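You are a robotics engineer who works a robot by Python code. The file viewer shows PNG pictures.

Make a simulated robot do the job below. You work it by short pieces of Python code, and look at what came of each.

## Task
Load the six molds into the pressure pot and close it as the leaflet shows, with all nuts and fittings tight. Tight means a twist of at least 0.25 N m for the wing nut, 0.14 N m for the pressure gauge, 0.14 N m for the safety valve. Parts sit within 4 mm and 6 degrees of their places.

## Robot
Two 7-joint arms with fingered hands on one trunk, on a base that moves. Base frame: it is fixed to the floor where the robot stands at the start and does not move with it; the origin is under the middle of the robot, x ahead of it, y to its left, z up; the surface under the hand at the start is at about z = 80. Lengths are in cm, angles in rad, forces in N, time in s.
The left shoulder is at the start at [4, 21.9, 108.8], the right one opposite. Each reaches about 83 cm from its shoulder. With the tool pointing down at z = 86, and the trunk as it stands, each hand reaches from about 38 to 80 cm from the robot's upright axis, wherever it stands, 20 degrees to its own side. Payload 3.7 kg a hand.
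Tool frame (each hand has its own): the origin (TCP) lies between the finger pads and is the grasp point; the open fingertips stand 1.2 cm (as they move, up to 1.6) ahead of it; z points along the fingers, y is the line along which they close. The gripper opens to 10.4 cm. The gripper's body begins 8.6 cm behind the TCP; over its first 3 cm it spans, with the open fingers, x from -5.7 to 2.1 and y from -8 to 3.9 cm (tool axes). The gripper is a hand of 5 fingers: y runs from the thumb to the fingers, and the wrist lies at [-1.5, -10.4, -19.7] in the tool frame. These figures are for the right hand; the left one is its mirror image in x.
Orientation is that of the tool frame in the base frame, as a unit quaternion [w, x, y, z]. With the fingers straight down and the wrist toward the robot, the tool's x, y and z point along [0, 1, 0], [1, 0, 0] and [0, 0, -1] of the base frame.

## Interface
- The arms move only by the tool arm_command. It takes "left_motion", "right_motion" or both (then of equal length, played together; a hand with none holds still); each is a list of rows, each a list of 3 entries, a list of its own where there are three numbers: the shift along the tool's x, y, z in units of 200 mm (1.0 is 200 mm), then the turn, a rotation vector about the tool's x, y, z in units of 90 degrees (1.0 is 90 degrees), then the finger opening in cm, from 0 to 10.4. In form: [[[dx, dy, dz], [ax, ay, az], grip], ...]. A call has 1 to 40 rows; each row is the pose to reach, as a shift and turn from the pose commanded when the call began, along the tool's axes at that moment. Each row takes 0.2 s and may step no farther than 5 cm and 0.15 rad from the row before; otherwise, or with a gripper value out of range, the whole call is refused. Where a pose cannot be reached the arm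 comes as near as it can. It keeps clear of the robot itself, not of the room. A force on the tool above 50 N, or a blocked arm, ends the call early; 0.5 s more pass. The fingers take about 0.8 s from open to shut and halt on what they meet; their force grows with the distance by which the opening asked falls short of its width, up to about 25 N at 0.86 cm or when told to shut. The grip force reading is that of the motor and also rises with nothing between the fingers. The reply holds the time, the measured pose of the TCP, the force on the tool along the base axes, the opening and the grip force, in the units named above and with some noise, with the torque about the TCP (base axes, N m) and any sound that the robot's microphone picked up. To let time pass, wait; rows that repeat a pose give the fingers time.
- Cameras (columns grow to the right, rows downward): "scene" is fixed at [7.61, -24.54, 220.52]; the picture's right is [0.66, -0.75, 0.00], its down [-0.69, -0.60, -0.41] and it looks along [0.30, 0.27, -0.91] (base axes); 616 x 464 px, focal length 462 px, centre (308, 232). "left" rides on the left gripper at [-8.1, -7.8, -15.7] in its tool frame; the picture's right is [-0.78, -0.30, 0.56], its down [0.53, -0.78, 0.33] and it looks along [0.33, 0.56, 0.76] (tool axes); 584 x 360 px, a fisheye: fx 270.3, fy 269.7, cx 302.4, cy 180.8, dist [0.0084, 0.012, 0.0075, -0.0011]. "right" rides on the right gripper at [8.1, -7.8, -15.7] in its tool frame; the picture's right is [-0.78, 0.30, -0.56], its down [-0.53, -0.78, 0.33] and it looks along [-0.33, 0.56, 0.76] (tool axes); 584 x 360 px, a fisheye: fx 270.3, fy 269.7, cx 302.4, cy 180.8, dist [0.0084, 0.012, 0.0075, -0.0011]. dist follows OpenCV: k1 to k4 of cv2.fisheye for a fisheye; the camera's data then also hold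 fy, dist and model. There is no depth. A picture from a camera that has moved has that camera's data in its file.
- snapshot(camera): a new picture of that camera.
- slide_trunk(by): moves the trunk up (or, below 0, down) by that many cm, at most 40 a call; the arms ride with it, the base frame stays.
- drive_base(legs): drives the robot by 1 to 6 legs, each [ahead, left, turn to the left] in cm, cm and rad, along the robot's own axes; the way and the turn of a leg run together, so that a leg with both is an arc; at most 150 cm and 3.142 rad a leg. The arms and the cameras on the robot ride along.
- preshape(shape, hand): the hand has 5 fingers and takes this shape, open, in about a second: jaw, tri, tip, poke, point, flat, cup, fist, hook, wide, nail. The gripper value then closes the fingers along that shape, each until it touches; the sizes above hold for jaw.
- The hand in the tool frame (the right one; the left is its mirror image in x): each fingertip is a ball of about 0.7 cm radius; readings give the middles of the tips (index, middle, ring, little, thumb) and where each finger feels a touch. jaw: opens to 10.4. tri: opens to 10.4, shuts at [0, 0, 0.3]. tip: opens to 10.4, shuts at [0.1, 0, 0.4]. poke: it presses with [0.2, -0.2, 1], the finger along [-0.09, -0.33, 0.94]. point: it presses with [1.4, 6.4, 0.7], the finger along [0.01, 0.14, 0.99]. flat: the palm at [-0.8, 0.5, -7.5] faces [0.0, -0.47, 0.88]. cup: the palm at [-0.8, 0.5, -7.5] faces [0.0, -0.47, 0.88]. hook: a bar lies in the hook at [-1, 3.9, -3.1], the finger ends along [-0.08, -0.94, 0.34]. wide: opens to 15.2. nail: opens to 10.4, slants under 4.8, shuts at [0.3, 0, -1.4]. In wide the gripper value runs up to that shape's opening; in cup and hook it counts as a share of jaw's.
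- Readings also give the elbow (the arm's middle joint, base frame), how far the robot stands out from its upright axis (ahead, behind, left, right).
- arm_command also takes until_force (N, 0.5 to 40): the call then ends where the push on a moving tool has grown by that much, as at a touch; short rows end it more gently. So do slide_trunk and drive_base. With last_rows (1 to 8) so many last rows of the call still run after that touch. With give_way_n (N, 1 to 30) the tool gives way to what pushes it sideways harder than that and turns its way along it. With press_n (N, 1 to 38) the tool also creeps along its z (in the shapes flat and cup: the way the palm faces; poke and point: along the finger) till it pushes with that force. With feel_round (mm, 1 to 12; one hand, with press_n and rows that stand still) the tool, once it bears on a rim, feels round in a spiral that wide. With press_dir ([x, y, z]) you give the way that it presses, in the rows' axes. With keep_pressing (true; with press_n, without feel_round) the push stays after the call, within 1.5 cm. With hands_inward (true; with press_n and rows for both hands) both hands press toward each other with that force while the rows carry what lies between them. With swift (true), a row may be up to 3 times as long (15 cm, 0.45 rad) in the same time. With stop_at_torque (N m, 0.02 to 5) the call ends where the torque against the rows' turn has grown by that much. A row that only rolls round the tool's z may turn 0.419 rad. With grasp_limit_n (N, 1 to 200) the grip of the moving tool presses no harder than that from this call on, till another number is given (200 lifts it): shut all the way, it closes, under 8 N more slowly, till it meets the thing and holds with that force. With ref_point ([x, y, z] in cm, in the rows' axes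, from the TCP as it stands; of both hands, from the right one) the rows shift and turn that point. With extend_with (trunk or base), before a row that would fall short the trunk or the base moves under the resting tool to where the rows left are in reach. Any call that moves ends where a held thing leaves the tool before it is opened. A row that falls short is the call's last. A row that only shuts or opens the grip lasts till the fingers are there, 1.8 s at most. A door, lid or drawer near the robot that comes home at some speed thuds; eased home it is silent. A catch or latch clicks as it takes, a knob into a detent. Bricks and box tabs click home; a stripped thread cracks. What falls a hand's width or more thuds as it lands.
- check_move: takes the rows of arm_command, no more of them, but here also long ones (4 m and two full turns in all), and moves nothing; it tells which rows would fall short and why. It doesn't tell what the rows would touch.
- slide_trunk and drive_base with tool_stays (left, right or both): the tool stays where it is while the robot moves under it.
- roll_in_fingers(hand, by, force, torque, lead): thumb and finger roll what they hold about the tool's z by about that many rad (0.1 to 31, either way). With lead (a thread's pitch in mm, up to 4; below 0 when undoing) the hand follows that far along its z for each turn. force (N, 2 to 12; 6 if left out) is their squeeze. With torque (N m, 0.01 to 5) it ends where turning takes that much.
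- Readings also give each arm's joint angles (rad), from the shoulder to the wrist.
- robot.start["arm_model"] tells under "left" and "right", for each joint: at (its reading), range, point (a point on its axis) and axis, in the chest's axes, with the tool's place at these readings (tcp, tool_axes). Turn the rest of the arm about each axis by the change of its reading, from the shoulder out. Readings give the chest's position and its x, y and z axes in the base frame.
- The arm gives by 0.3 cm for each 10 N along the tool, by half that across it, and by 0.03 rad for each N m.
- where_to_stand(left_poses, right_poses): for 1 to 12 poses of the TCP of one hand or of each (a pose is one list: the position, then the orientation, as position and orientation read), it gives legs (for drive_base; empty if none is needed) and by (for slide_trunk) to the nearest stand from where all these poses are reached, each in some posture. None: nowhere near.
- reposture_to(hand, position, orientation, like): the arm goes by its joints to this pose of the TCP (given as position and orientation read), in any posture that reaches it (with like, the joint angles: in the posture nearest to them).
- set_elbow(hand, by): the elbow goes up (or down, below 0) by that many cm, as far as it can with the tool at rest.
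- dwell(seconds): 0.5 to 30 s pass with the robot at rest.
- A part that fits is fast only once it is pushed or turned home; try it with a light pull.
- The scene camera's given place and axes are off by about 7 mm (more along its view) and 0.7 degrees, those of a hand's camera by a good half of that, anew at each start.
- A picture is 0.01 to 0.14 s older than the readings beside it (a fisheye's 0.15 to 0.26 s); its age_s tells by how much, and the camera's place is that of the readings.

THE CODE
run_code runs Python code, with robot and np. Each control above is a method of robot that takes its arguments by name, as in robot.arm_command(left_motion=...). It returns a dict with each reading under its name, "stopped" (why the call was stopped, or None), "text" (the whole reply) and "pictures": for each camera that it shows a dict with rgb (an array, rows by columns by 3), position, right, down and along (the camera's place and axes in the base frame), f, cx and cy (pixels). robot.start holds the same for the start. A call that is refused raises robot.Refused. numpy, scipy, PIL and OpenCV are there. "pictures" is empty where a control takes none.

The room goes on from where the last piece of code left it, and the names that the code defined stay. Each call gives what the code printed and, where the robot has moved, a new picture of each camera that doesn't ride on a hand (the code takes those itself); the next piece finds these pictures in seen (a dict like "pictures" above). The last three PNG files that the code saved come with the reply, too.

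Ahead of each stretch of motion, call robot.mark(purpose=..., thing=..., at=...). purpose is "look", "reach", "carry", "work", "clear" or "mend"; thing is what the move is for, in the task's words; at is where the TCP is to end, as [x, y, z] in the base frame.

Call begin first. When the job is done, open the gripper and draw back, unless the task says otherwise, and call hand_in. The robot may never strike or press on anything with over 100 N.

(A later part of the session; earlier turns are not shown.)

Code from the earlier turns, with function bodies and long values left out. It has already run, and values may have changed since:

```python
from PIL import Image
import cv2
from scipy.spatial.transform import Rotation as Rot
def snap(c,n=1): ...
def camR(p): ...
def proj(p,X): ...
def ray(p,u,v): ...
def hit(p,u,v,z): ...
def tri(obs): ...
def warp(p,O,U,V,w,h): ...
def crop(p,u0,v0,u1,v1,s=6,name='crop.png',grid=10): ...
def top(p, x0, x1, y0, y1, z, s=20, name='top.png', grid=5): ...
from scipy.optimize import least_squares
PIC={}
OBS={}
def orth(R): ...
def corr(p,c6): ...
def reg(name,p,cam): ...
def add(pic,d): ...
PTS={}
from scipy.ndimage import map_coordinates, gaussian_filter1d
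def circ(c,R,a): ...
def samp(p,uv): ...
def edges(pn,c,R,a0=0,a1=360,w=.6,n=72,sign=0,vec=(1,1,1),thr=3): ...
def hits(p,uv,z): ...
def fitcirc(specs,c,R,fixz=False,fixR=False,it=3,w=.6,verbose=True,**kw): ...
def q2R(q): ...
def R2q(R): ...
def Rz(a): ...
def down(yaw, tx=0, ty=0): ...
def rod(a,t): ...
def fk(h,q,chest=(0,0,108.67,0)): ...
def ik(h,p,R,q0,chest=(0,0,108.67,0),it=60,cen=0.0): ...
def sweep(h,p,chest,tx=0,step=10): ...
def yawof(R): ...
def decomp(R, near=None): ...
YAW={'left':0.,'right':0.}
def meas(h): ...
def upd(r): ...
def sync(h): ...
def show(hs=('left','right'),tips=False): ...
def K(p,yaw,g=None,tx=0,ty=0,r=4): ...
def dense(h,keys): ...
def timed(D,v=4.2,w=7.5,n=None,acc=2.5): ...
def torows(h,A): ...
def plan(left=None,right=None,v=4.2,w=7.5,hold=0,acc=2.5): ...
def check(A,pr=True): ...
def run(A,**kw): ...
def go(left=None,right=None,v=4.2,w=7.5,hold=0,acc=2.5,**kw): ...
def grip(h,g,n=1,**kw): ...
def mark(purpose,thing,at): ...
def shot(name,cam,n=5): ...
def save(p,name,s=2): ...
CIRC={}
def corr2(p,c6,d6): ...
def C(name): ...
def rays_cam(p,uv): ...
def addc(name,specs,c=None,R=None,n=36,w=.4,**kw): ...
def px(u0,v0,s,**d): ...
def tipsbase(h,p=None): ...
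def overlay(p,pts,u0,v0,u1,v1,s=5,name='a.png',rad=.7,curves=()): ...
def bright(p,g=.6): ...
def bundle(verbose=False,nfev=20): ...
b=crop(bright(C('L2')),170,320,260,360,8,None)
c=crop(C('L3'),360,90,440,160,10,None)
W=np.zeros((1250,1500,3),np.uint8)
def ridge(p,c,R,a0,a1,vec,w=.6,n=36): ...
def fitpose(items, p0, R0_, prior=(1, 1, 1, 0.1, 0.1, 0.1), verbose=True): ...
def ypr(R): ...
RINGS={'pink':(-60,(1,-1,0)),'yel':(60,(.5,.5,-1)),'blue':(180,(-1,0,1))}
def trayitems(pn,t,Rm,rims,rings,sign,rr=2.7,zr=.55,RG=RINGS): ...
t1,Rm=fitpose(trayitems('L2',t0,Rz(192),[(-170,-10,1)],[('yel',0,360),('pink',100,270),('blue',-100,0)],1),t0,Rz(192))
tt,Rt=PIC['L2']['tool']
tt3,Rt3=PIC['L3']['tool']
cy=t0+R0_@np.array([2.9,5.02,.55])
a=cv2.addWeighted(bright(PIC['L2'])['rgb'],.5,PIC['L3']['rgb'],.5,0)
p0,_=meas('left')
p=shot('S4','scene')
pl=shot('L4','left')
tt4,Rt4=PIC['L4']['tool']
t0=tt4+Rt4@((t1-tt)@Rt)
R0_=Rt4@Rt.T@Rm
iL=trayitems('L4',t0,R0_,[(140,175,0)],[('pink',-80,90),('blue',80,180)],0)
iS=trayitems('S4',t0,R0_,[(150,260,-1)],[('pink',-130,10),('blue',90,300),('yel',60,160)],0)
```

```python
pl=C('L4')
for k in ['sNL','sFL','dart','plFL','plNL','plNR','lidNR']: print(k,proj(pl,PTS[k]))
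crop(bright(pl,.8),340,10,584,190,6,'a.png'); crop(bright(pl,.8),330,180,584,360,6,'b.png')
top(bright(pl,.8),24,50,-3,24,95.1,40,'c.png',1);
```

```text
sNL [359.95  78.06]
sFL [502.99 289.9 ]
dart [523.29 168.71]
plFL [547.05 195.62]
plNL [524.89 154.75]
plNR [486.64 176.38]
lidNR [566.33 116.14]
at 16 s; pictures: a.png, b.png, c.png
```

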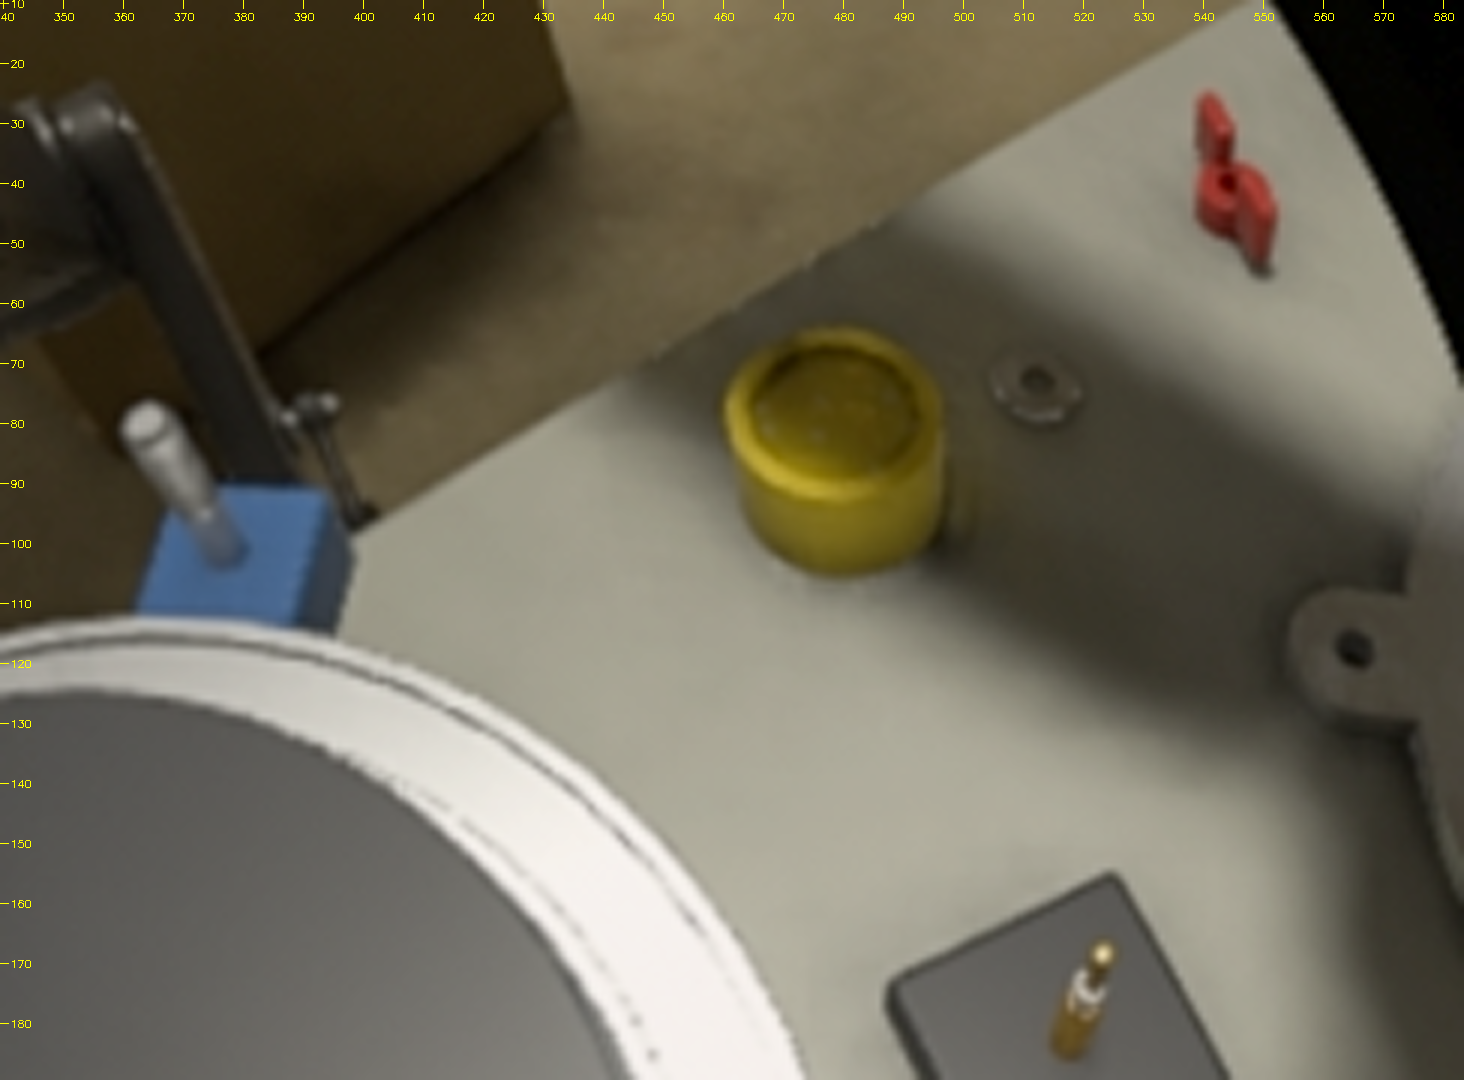

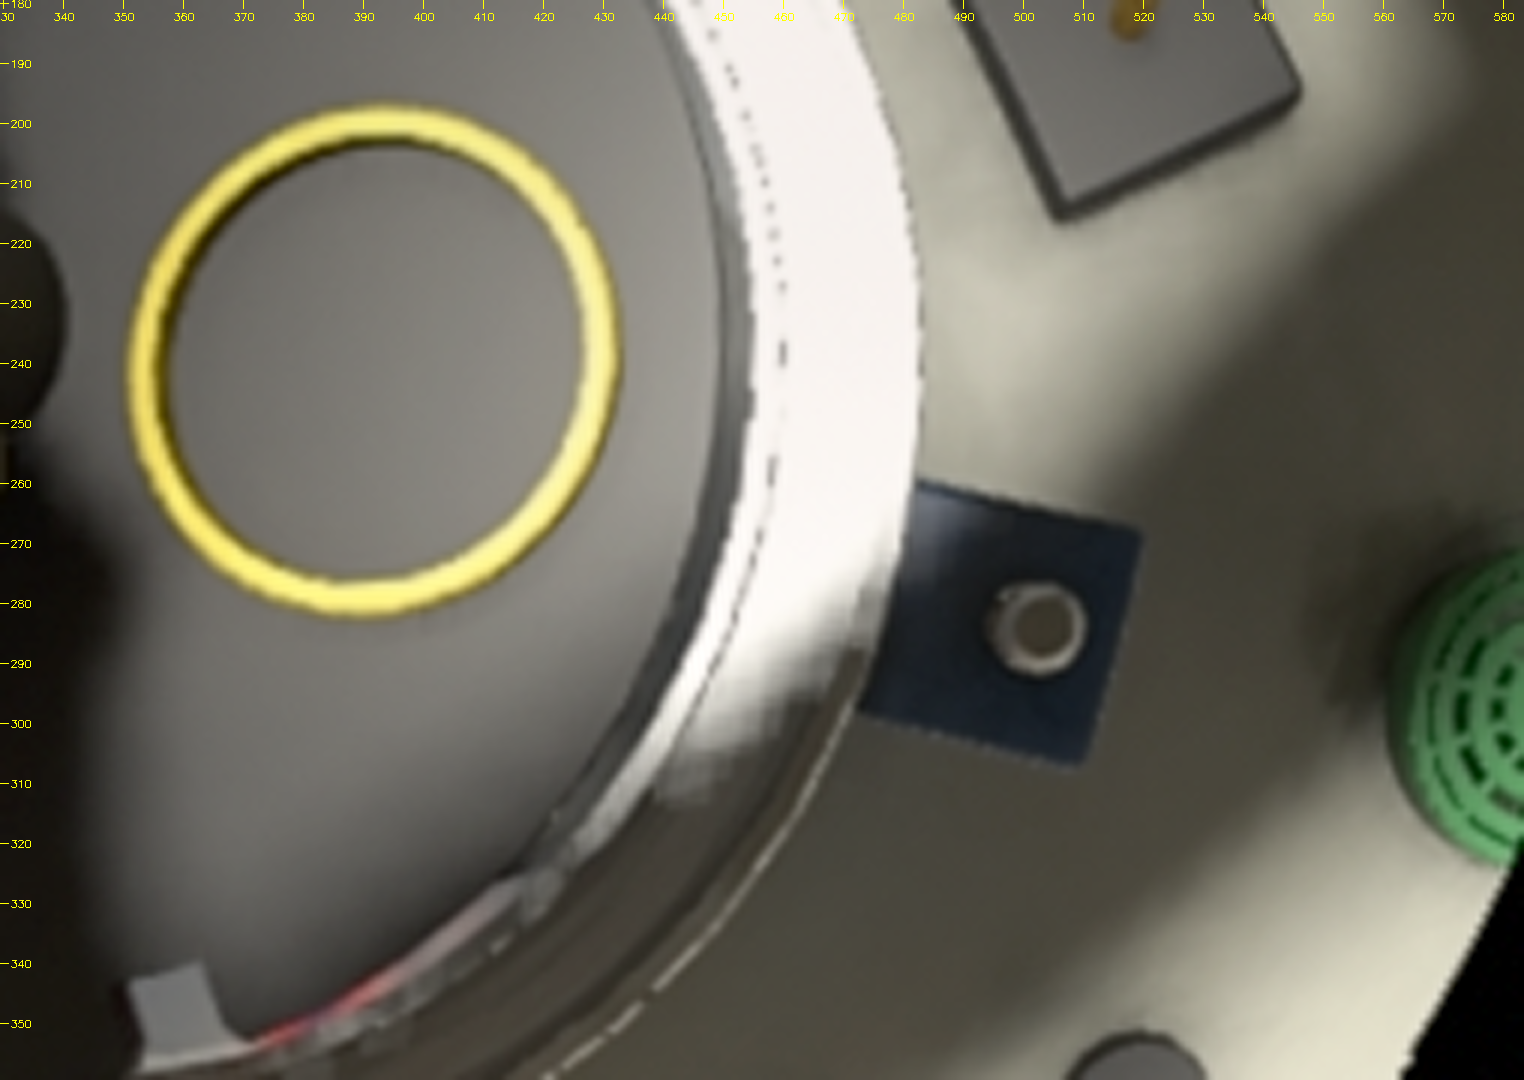

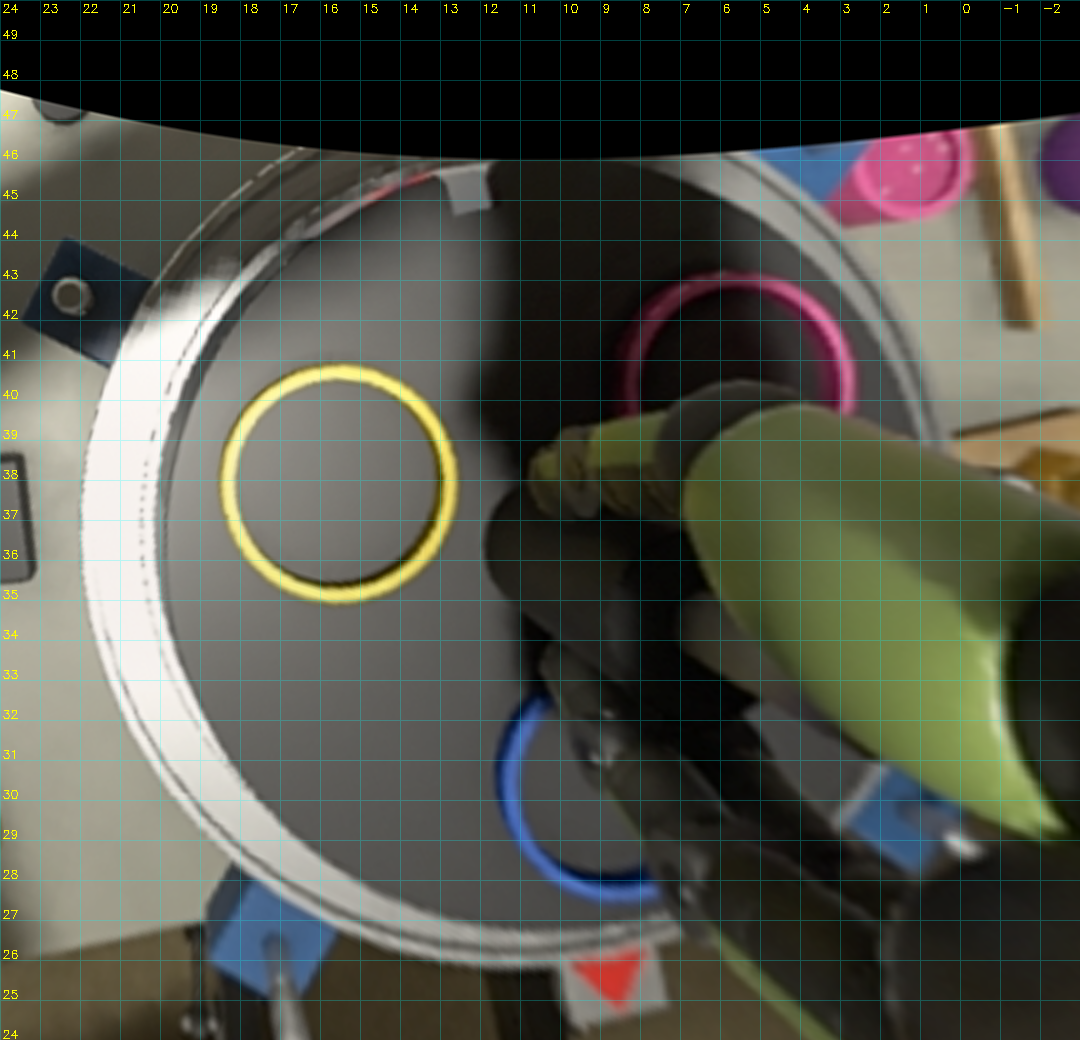

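```python
add('L4',px(340,10,6,sNL=(143,418),dart=(1102,952),plNL=(1113,872),plNR=(884,990),lidNR=(1354,648),wash2=(1037,381),wnC=(1226,183)))
add('L4',px(330,180,6,sFL=(1042,628)))
add('S0',px(40,90,6,wash2=(854,1152)))
for k in ['plNL','plNR','plFL']: OBS.pop(k); PTS.pop(k)
addc('rimO',[('L4',70,180)],sign=0,w=.5)
bundle(['pinT','dart','lidNR','wash1','wash2','sFL','sFR','sNL','sNR','rimO','floor','btray'])
pl=C('L4')
tt4,Rt4=PIC['L4']['tool']; t0=np.array([36.6,10.1,95.1]); R0_=Rz(12.5)
for i in range(2):
    iL=trayitems('L4',t0,R0_,[(100,190,0)],[('pink',-100,70),('blue',100,250),('yel',0,360)],0)
    t0,R0_=fitpose(iL,t0,R0_,prior=(1,1,.3,.01,.01,.1)); print(t0,ypr(R0_))
a=np.radians(np.arange(0,360,3.))
overlay(bright(pl,.8),[PTS['sNL'],PTS['sFL'],PTS['ribT']],230,60,530,360,4,'a.png',.3,[circ(*CIRC['rimO'],a),t0+circ([0,0,0],9.75,a)@R0_.T,t0+np.array([[x,y,0] for x in np.arange(8.6,9.8,.1) for y in(-.5,.5)])@R0_.T]);
```

```text
pinT [62.59  6.75 89.03] sd [0.07 0.06 0.13] {'S0': [0.0, 0.1], 'L0': [-0.0, -0.0], 'R0': [-0.0, 0.0], 'L1': [-0.0, -0.0]}
wash1 [52.56 17.09 80.37] sd [0.06 0.06 0.12] {'L0': [-0.1, -0.1], 'R0': [-0.1, 0.6], 'L1': [0.0, -0.9], 'R1': [-0.0, 0.1], 'L2': [-0.2, 0.3]}
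sFL [42.65 21.93 97.26] sd [0.05 0.04 0.16] {'L0': [0.4, 0.1], 'R0': [-0.4, 0.1], 'L4': [0.1, 0.3]}
sFR [47.12  1.98 97.1 ] sd [0.05 0.05 0.11] {'L0': [0.0, -0.1], 'R0': [-0.2, 0.1], 'R1': [0.0, -0.1], 'S3': [0.1, 0.1]}
dart [33.27 28.44 86.44] sd [0.06 0.07 0.18] {'S0': [0.3, 0.1], 'L0': [-0.1, 0.0], 'R0': [-0.1, -0.1], 'L4': [-0.1, -0.0]}
lidNR [27.27 38.66 80.89] sd [0.1  0.12 0.25] {'S0': [0.1, 0.4], 'L0': [-0.0, -0.1], 'L4': [0.1, -0.1]}
sNL [24.87 16.78 96.96] sd [0.07 0.06 0.12] {'S0': [-0.3, 0.1], 'R0': [-0.1, -0.1], 'L3': [0.1, 0.2], 'S3': [-0.2, -0.0], 'L4': [-0.3, -0.0]}
sNR [28.75 -0.73 97.23] sd [0.07 0.08 0.2 ] {'S0': [-0.1, 0.0], 'R0': [0.0, -0.0], 'S3': [0.1, -0.0]}
wash2 [17.76 35.7  80.32] sd [0.14 0.14 0.25] {'S0': [0.1, 0.1], 'L4': [0.0, -0.0]}
rimO [36.54 10.12 93.96 11.93] sd [0.04 0.04 0.11 0.03] {'S0': (0.22, 0.23), 'L0': (-0.1, 0.25), 'R0': (0.4, 0.4), 'R1': (-0.15, 0.17), 'S1': (0.25, 0.27), 'L4': (-0.39, 0.39)}
floor [36.55 10.1  81.61  9.92] sd [0.06 0.06 0.26 0.1 ] {'L0': (-0.1, 0.14), 'R0': (0.08, 0.13), 'S1': (0.06, 0.1)}
btray [62.55  6.79 80.68  9.76] sd [0.07 0.05 0.13 0.04] {'S0': (0.03, 0.11), 'L0': (0.06, 0.13), 'R0': (-0.22, 0.22), 'L1': (-0.05, 0.11), 'R1': (0.33, 0.33)}
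its 4 [('L1', [0.3, -2.1]), ('L1', [1.1, -0.5]), ('L1', [-0.3, -2.7]), ('R1', [0.3, 1.0]), ('R1', [0.3, 0.2]), ('R1', [-0.1, 0.8]), ('R1', [1.3, -3.3]), ('R1', [0.0, 0.4])]
scene [-0.05  0.31  0.75] [0.9  0.59 0.23]
left [-0.15  0.31  0.12] [ 0.06  0.25 -0.05]
right [-0.04  0.26 -0.58] [-0.24 -0.31  0.09]
{'L0': ([-0.03, 0.02, -0.0], [0.01, 0.01, 0.06]), 'R0': ([-0.02, 0.05, 0.0], [0.08, 0.0, 0.05]), 'L1': ([0.07, -0.03, -0.07], [-0.14, -0.04, -0.06]), 'R1': ([-0.01, -0.01, -0.0], [0.01, 0.06, -0.04]), 'L2': ([-0.07, 0.02, 0.02], [0.09, 0.14, 0.1]), 'L3': ([0.03, 0.01, -0.03], [0.02, -0.11, 0.0]), 'L4': ([0.02, -0.05, 0.08], [-0.08, 0.1, -0.0])}
[(72, 0.06, 0.18), (36, 0.01, 0.22), (25, -0.21, 0.22), (36, -0.04, 0.08)]
[36.46 10.1  95.25] [13.03  0.04 -1.17]
[(72, 0.08, 0.12), (36, -0.02, 0.25), (25, -0.19, 0.2), (36, -0.02, 0.05)]
[36.46 10.1  95.25] [13.02  0.04 -1.16]
at 16 s; pictures: a.png
```

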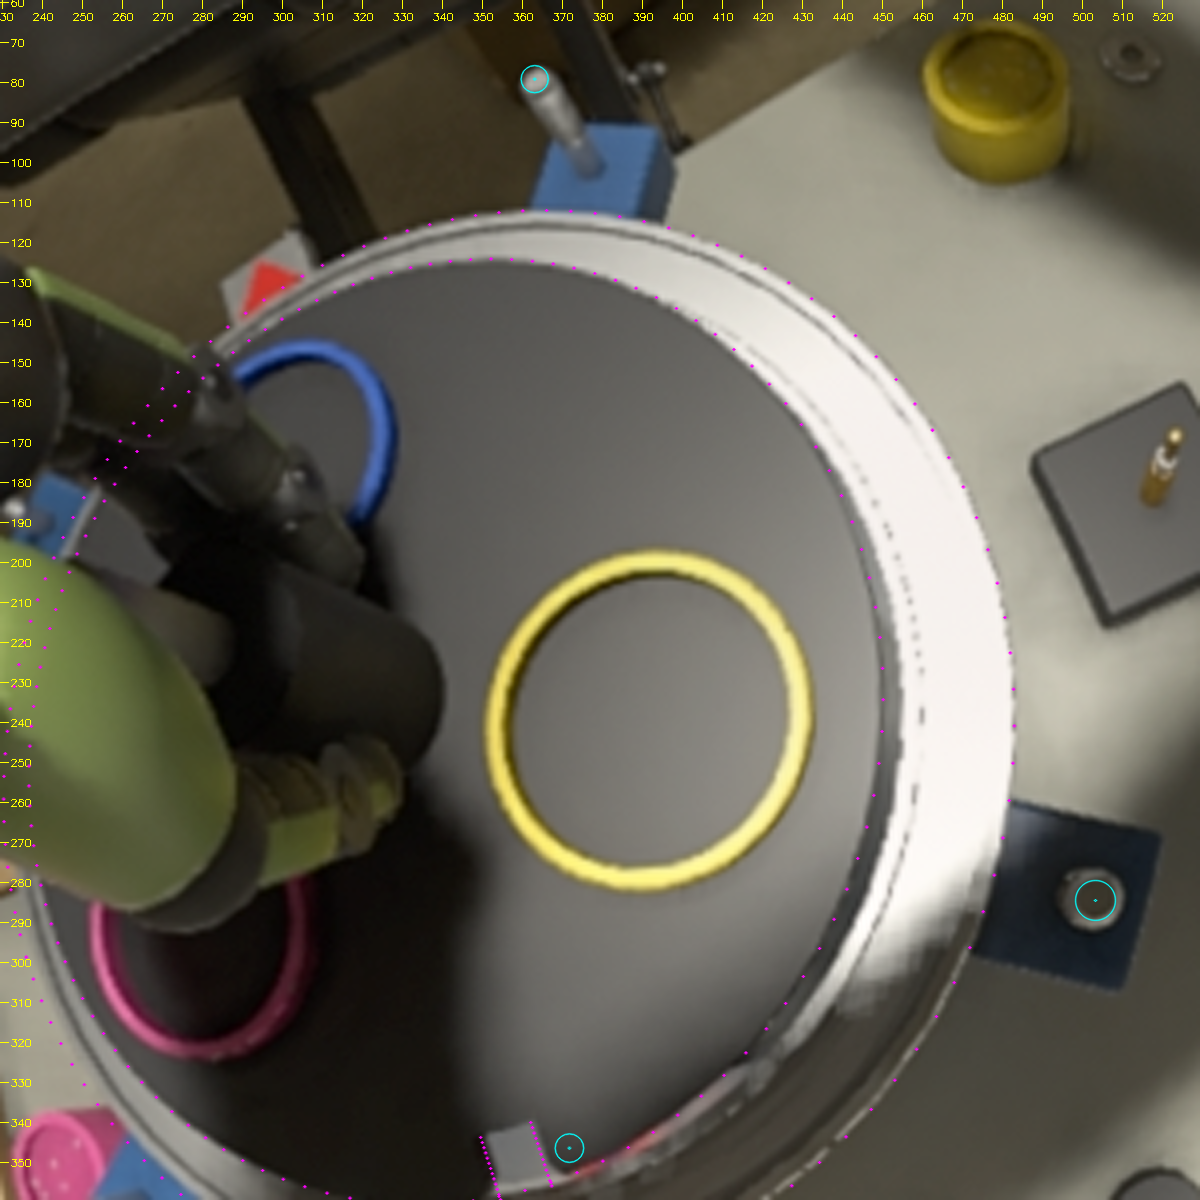

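```python
sync('left'); p0,_=meas('left')
mark('carry','lower tray',[36.5,10.3,84.4])
go(left=[K([p0[0]+.05,p0[1]-.03,96.8],YAW['left']-.45,0,r=.3),K([p0[0]+.05,p0[1]-.03,83.6],YAW['left']-.45,0)],v=1.0,until_force=4)
show('left',True)
pl=shot('L5','left'); save(bright(pl,.7),'a.png')
```

```text
t 18.6 stopped: stopped in row 6 (left hand): the force on the tool changed by as much as was asked; the commanded pose now lies on the row's line, as far along as the tool got | base [0.07, -0.17, 0.002] chest z 108.47
left p [36.51 10.44 94.64] ypt [-164.6    0.2    0.1] cmd-p [0. 0. 0.] F [0.6, 0.5, 1.0] T [0.05, -0.15, 0.01] w 2.33 gf 25.1 q [ 1.58  0.54 -1.39  1.66  2.24 -1.83 -1.61] elb [32.23, 36.47, 109.22]
  tips [[-0.86, 1.77, 0.54], [0.94, 2.1, 0.37], [2.54, -0.57, -6.65], [3.64, -0.48, -7.05], [-0.05, -2.04, 0.26]]
  >> left_touch: [[-0.67, 1.54, 0.4], [0.8, 1.68, 0.26], -, -, [0.06, -1.73, 0.3]]
  >> left joints allow a turn about the tool's z of: [1.571, -5.061]
  >> stopped in row 6 (left hand): the force on the tool changed by as much as was asked; the commanded pose now lies on the row's line, as far along as the tool got
at 19 s; pictures: scene, a.png
```

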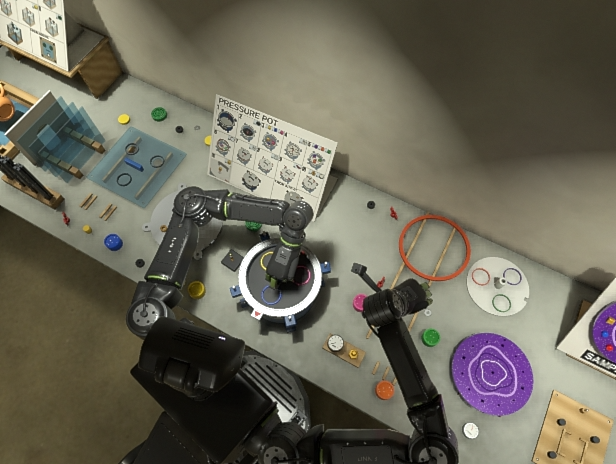

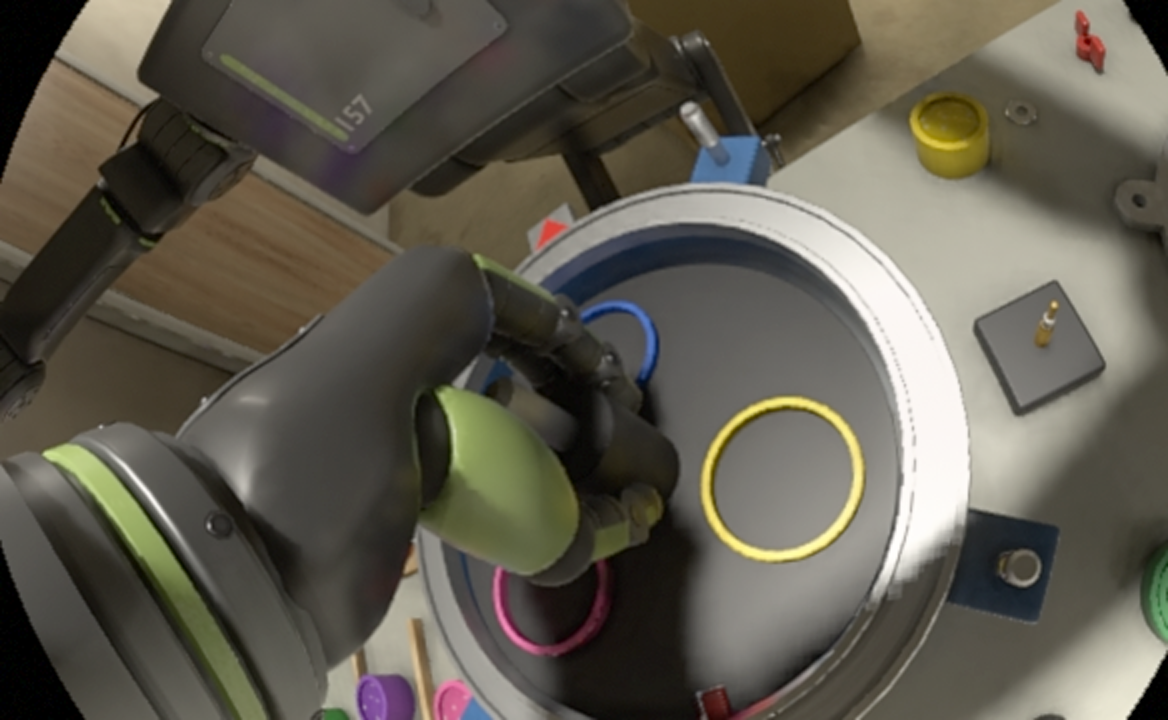

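```python
crop(bright(pl,.55),325,320,405,360,16,'a.png',5)
t0=np.array([36.5,10.1,92.1]); R0_=Rot.from_rotvec([0,-.07,0]).as_matrix()@Rz(12.5)
def trayitems2(pn,t,Rm,rims,rings,rr=2.7,zr=.55,RG=RINGS,Rt=9.75):
    p=C(pn); it=[]
    q=dict(p); q['position']=(p['position']-t)@Rm; q['right'],q['down'],q['along']=camR(p)@Rm
    for a0,a1,sg in rims: it.append((p,edges(q,(0,0,0),Rt,a0,a1,sign=sg,w=.5),(0,0,0),Rt,1))
    for k,a0,a1 in rings:
        a,vec=RG[k]; c=np.array([5.8*np.cos(np.radians(a)),5.8*np.sin(np.radians(a)),zr])
        it.append((p,ridge(q,c,rr,a0,a1,vec),c,rr,1))
    return it
for i in range(3):
    iL=trayitems2('L5',t0,R0_,[],[('pink',-100,60),('blue',90,220),('yel',0,360)])
    t0,R0_=fitpose(iL,t0,R0_,prior=(1,1,.3,.1,.1,.1)); print(t0,ypr(R0_))
top(bright(pl,.55),42,48,8,16,92.5,120,'b.png',.5)
print(PTS['ribT'])
```

```text
[(36, -0.03, 0.11), (29, -0.02, 0.06), (36, 0.0, 0.07)]
[36.56 10.03 92.  ] [14.26 -5.36  1.72]
[(36, -0.02, 0.06), (28, -0.02, 0.05), (36, 0.06, 0.08)]
[36.56 10.02 91.99] [14.33 -5.51  1.84]
[(36, -0.02, 0.06), (28, -0.02, 0.05), (36, 0.06, 0.08)]
[36.57 10.02 91.99] [14.33 -5.53  1.84]
[45.75 12.12 92.47]
at 19 s; pictures: a.png, b.png
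```

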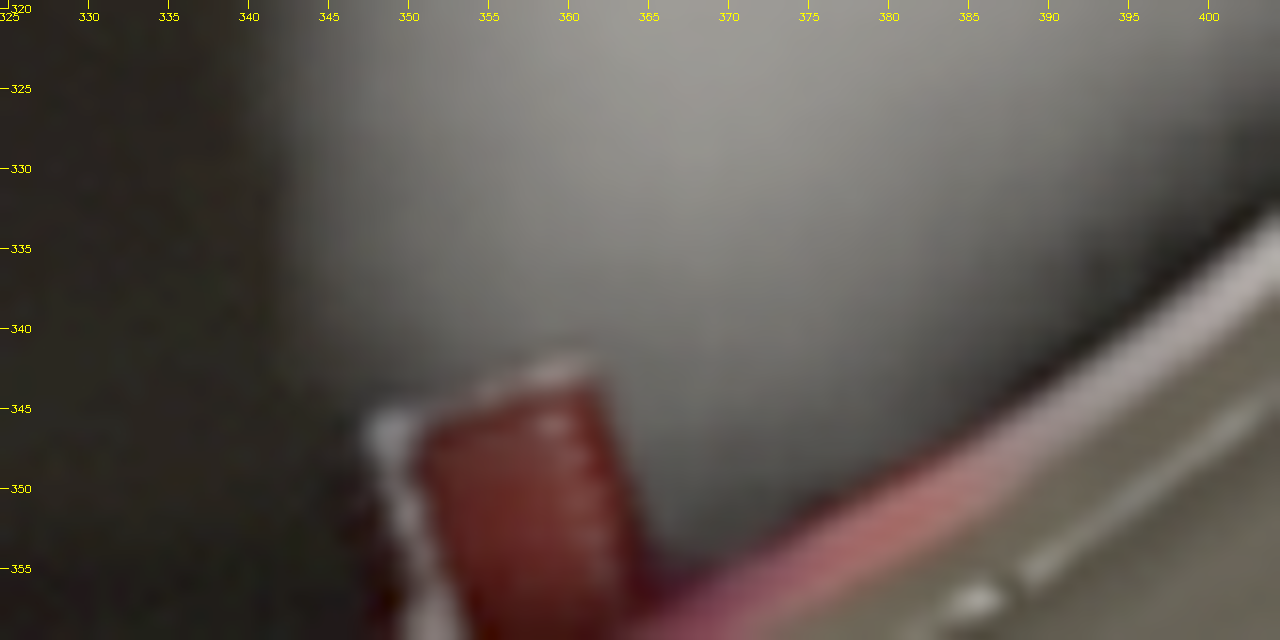

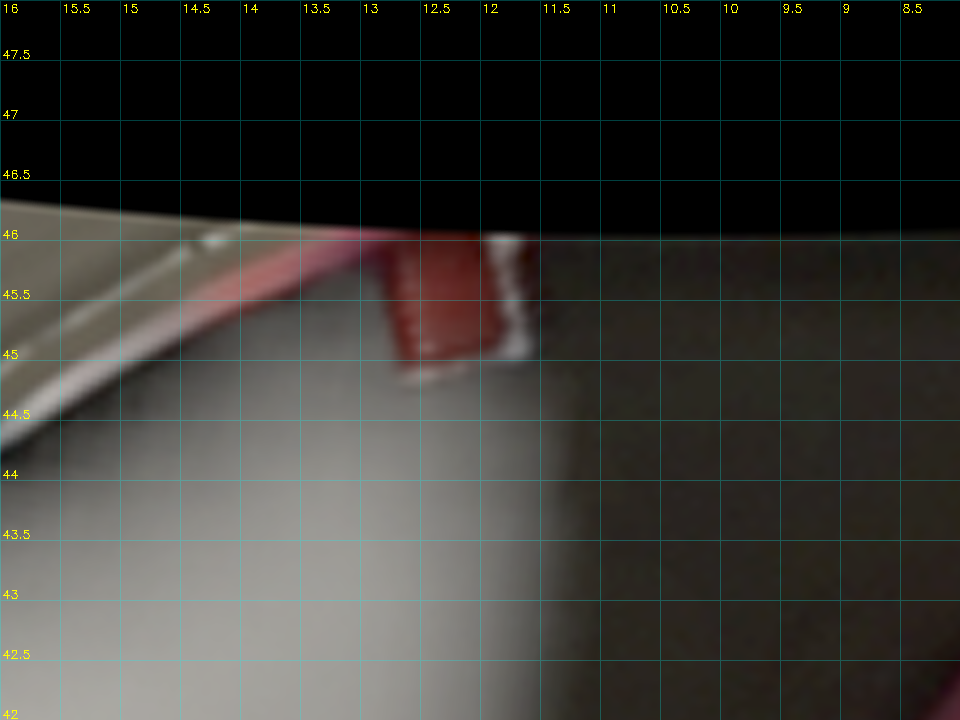

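```python
p0,_=meas('left'); y0=YAW['left']
mark('carry','lower tray',[36.5,10.3,84.4])
go(left=[K([p0[0],p0[1]-.03,p0[2]+.1],y0-1.4,0)],v=.5,w=1,hold=2)
show('left')
pl=shot('L6','left'); crop(bright(pl,.55),325,320,405,360,16,'a.png',5)
for i in range(3):
    iL=trayitems2('L6',t0,R0_,[],[('pink',-100,60),('blue',90,220),('yel',0,360)])
    t0,R0_=fitpose(iL,t0,R0_,prior=(1,1,.3,.1,.1,.1),verbose=False)
print(t0,ypr(R0_))
```

```text
t 20.0 stopped: None | base [0.07, -0.17, 0.002] chest z 108.47
left p [36.52 10.36 94.7 ] ypt [-165.9   -0.6   -0.1] cmd-p [-0.01  0.05  0.04] F [0.7, -0.6, -1.7] T [0.04, 0.0, 0.0] w 2.27 gf 24.8 q [ 1.57  0.53 -1.39  1.64  2.25 -1.85 -1.63] elb [32.24, 36.47, 109.13]
  >> left_mean force: [0.06, 0.24, -1.97]
  >> left_touch: [[-0.71, 1.44, 0.44], [0.78, 1.68, 0.31], -, -, [0.03, -1.79, 0.33]]
  >> right_mean force: [-0.38, 0.04, 0.21]
  >> left joints allow a turn about the tool's z of: [1.571, -5.061]
[36.51 10.15 92.01] [13.21 -2.82  2.01]
at 20 s; pictures: scene, a.png
```

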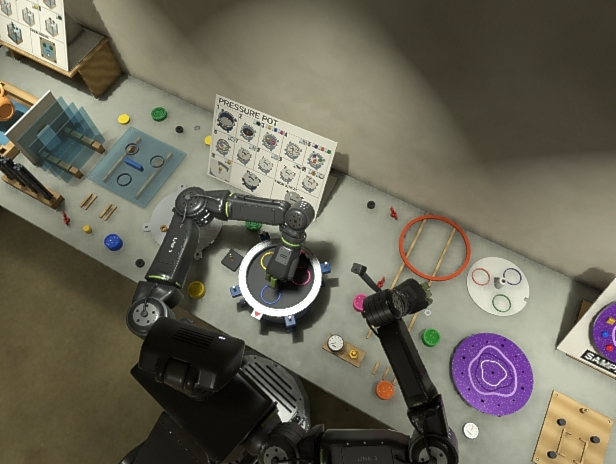

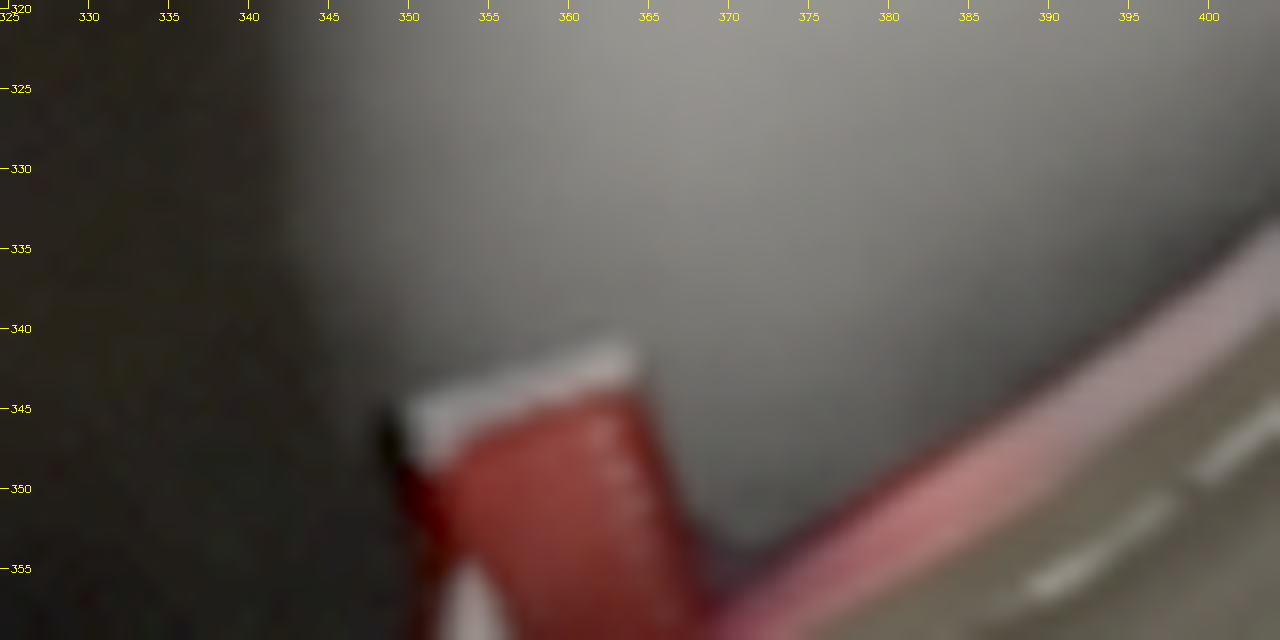

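```python
sync('left'); p0,_=meas('left'); y0=YAW['left']
go(left=[K([p0[0],p0[1]-.03,83.4],y0,0)],v=1.0,until_force=5)
show('left',True)
pl=shot('L7','left'); save(bright(pl,.7),'a.png')
```

```text
t 25.2 stopped: stopped in row 14 (left hand): the force on the tool changed by as much as was asked; the commanded pose now lies on the row's line, as far along as the tool got | base [0.07, -0.17, 0.002] chest z 108.54
left p [36.59 10.36 84.38] ypt [-165.7    0.1   -0.1] cmd-p [0. 0. 0.] F [0.6, 0.3, -0.9] T [0.03, 0.05, 0.08] w 2.27 gf 24.9 q [ 1.39  0.54 -1.46  1.65  2.05 -1.73 -1.74] elb [31.89, 36.62, 103.73]
  tips [[-0.87, 1.55, 0.38], [0.9, 2.03, 0.3], [2.54, -0.57, -6.65], [3.64, -0.48, -7.05], [-0.05, -2.28, 0.25]]
  >> left_touch: [[-0.58, 1.31, 0.35], [0.86, 1.65, 0.3], -, -, [0.04, -1.86, 0.35]]
  >> left joints allow a turn about the tool's z of: [1.745, -4.014]
  >> stopped in row 14 (left hand): the force on the tool changed by as much as was asked; the commanded pose now lies on the row's line, as far along as the tool got
at 25 s; pictures: scene, a.png
```

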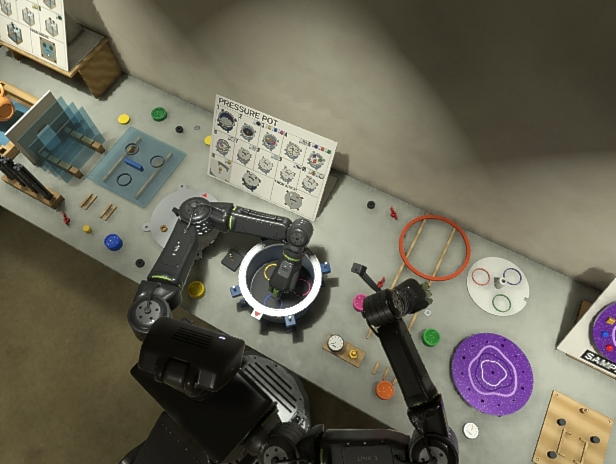

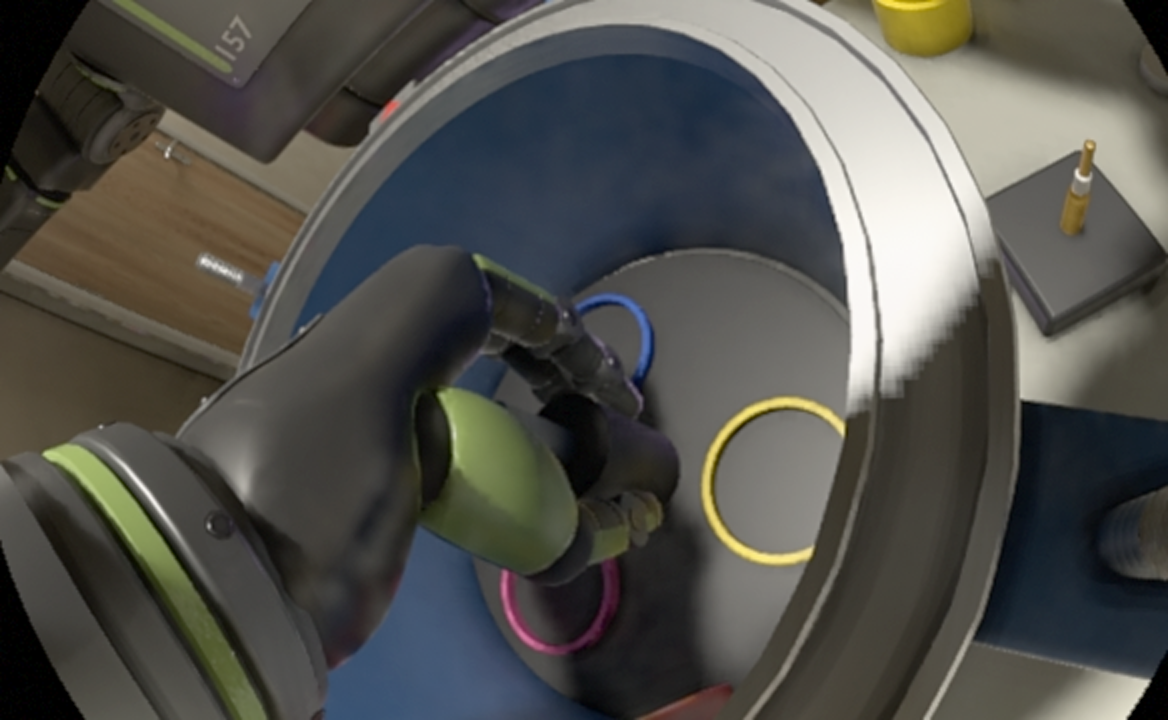

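```python
def sil(c,R,z0,z1,p,n=90):
    # silhouette of an upright cylinder in picture p (convex hull of both end circles)
    a=np.radians(np.arange(0,360,4.)); uv=np.concatenate([proj(p,circ([c[0],c[1],z],R,a)) for z in(z0,z1)])
    from scipy.spatial import ConvexHull
    return uv[ConvexHull(uv).vertices]
def hull_dist(H,pts):
    a=H; b=np.roll(H,-1,0); d=b-a; n=np.stack([d[:,1],-d[:,0]],1); n/=np.linalg.norm(n,axis=1)[:,None]
    return ((pts[:,None,:]-a[None])*n[None]).sum(-1).max(1)
def hull_edges(p,H,wpx=5,n=60,score=None,ok=None,thr=4):
    L=np.concatenate([[0],np.cumsum(np.linalg.norm(np.roll(H,-1,0)-H,axis=1))]); Hc=np.vstack([H,H[:1]]); out=[]
    f=lambda s:np.stack([np.interp(s%L[-1],L,Hc[:,k]) for k in range(2)],-1)
    rs=np.linspace(-wpx,wpx,41); h,w=p['rgb'].shape[:2]
    for s in np.linspace(0,L[-1],n,endpoint=False):
        q=f(np.array(s)); t=f(np.array(s+1))-f(np.array(s-1)); nn=np.array([t[1],-t[0]]); nn/=np.linalg.norm(nn)
        if q.min()<2 or q[0]>w-3 or q[1]>h-3 or (ok and not ok(q)): continue
        uv=q+rs[:,None]*nn; v=score(samp(p,uv)); st=2*wpx/40
        g=-gaussian_filter1d(v,max(.7/st,1),order=1,mode='nearest')/st; i=int(np.argmax(g))
        if i<2 or i>38 or g[i]<thr: continue
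        d=.5*(g[i-1]-g[i+1])/(g[i-1]-2*g[i]+g[i+1]-1e-9); out.append(q+(rs[i]+d*st)*nn)
    return np.array(out).reshape(-1,2)
def chroma(s): return (s.max(-1)-s.min(-1))/(s.max(-1)+25)*150
def fitcyl(pns,c,R,z0,z1,free=(1,1,1,1),score=chroma,wpx=5,ok={},verbose=True):
    x=np.array([c[0],c[1],R,z1],float); x0=x.copy(); fr=np.array(free,bool)
    for it in range(4):
        E=[]
        for pn in pns:
            p=C(pn); E.append((p,hull_edges(p,sil(x,x[2],z0,x[3],p),wpx*(.5 if PIC[pn]['cam']=='scene' else 1)*(1 if it<2 else .6),score=score,ok=ok.get(pn))))
        def res(y,det=False):
            xx=x.copy(); xx[fr]=y; o=[hull_dist(sil(xx,xx[2],z0,xx[3],p),e) for p,e in E if len(e)]
            if det: return [(len(e),round(float(np.median(e)),2),round(float(np.median(np.abs(e))),2)) for e in o]
            return np.concatenate([e-.6*np.median(e) for e in o]+[.1*(xx-x0)])
        s=least_squares(res,x[fr],loss='cauchy',f_scale=.4,diff_step=1e-4); x[fr]=s.x
    if verbose: print('cyl',x,res(s.x,True))
    return x
ZT=80.3
MOLD={}
MOLD['yel']=fitcyl(['S0','L4','L5'],[18.6,29.8],2.4,ZT,83.6)
MOLD['pink']=fitcyl(['S1','R0','R1'],[49,-11],2.4,ZT,83.6)
MOLD['blue']=fitcyl(['S1'],[11.5,61],2.4,ZT,83.6,free=(1,1,0,0),wpx=8)
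MOLD['green']=fitcyl(['S1','R1'],[54,-33.3],2.4,ZT,83.6)
MOLD['purple']=fitcyl(['S3','R1'],[49,-22.3],2.4,ZT,83.6)
MOLD['orange']=fitcyl(['S1','R0','R1'],[32.5,-32],2.4,ZT,83.6)
top(C('S1'),0,50,20,90,81,20,'a.png',5);
```

```text
cyl [18.77 29.66  2.38 83.56] [(60, -0.22, 0.36), (60, 0.07, 0.3), (60, 0.09, 0.68)]
cyl [ 49.06 -11.45   2.43  83.4 ] [(44, -0.25, 0.29), (60, -0.31, 0.4), (60, 0.38, 0.38)]
cyl [12.17 61.81  2.4  83.6 ] [(60, -0.52, 0.52)]
cyl [ 54.37 -33.71   2.38  83.06] [(60, -0.16, 0.21), (60, -0.06, 0.21)]
cyl [ 49.69 -22.94   2.47  82.74] [(1, -0.59, 0.59), (60, 0.09, 0.18)]
cyl [ 33.28 -32.25   2.41  83.56] [(60, 0.13, 0.19), (30, -0.55, 0.55), (35, -0.08, 0.3)]
at 25 s; pictures: a.png
```

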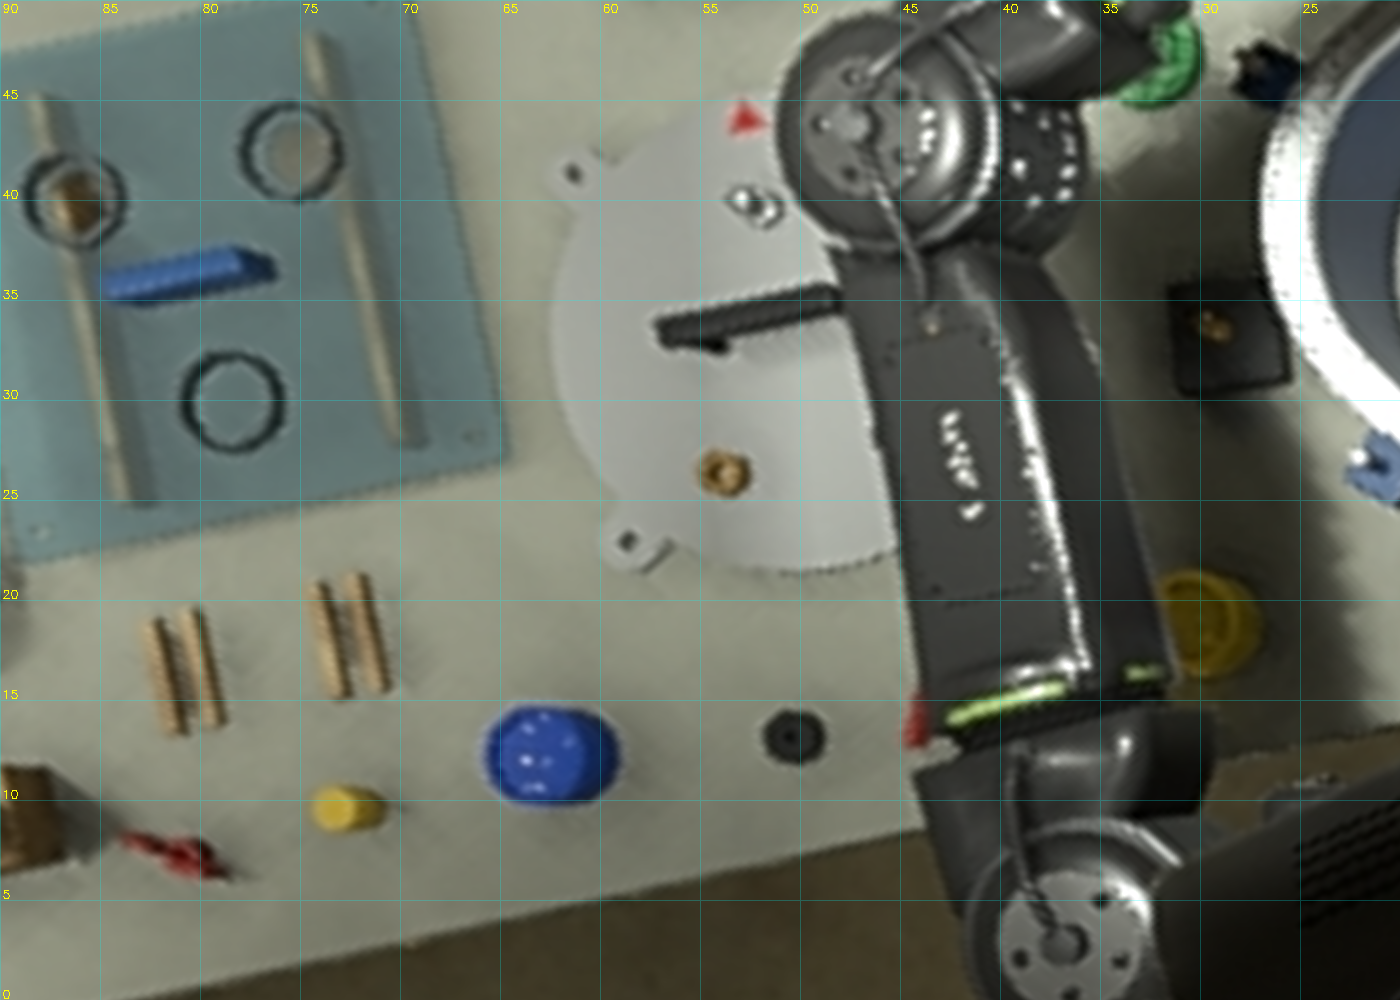

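```python
POT=np.array([36.54,10.12]); PYAW=12.5
def pol(r,a): return POT+r*np.array([np.cos(np.radians(a)),np.sin(np.radians(a))])
sync('left'); p0,_=meas('left'); y0=YAW['left']
m=MOLD['yel']; tgt=pol(5.8,72.5)
keys=[K([p0[0],p0[1],104],y0,5,r=5),K([m[0],m[1],104],-160,6.6,r=6),K([m[0],m[1],91],-160,6.6)]
A=plan(left=keys+[K([m[0],m[1],82.6],-160,6.6,r=0),K([m[0],m[1],103],-160,6.6),K([*tgt,103],-222,6.6),K([*tgt,84],-222,6.6)])
if check(A):
    mark('clear','lower tray',[p0[0],p0[1],104])
    grip('left',5.0)
    mark('reach','yellow mold',[m[0],m[1],82.6])
    go(left=keys); show('left',True)
    pl=shot('L8','left'); save(bright(pl,.8),'a.png'); ps=shot('S8','scene'); crop(ps,225,220,335,330,10,'b.png')
```

```text
35 rows; every row is in reach
left fingertips at the last pose, as now bent (base frame): [[37.6, 17.1, 83.4], [36.2, 16.1, 83.5], [36.9, 13.3, 90.4], [36.1, 12.4, 90.8], [40.0, 13.9, 83.5]]
t 31.0 stopped: None | base [0.07, -0.17, 0.002] chest z 108.77
left p [18.94 29.64 90.51] ypt [-160.3    0.2    0.1] cmd-p [-0.17  0.02  0.49] F [0.4, -0.6, -1.0] T [0.01, -0.01, 0.03] w 6.52 gf 0.0 q [ 1.32  1.46 -1.25  2.37  2.23 -1.82 -1.8 ] elb [9.22, 53.5, 108.02]
  tips [[-0.86, 3.96, 0.5], [0.81, 3.98, 0.42], [2.5, -0.75, -5.48], [3.63, -0.8, -6.2], [0.06, -4.13, 0.21]]
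  >> left joints allow a turn about the tool's z of: [0.873, -1.396]
at 31 s; pictures: scene, a.png, b.png
```

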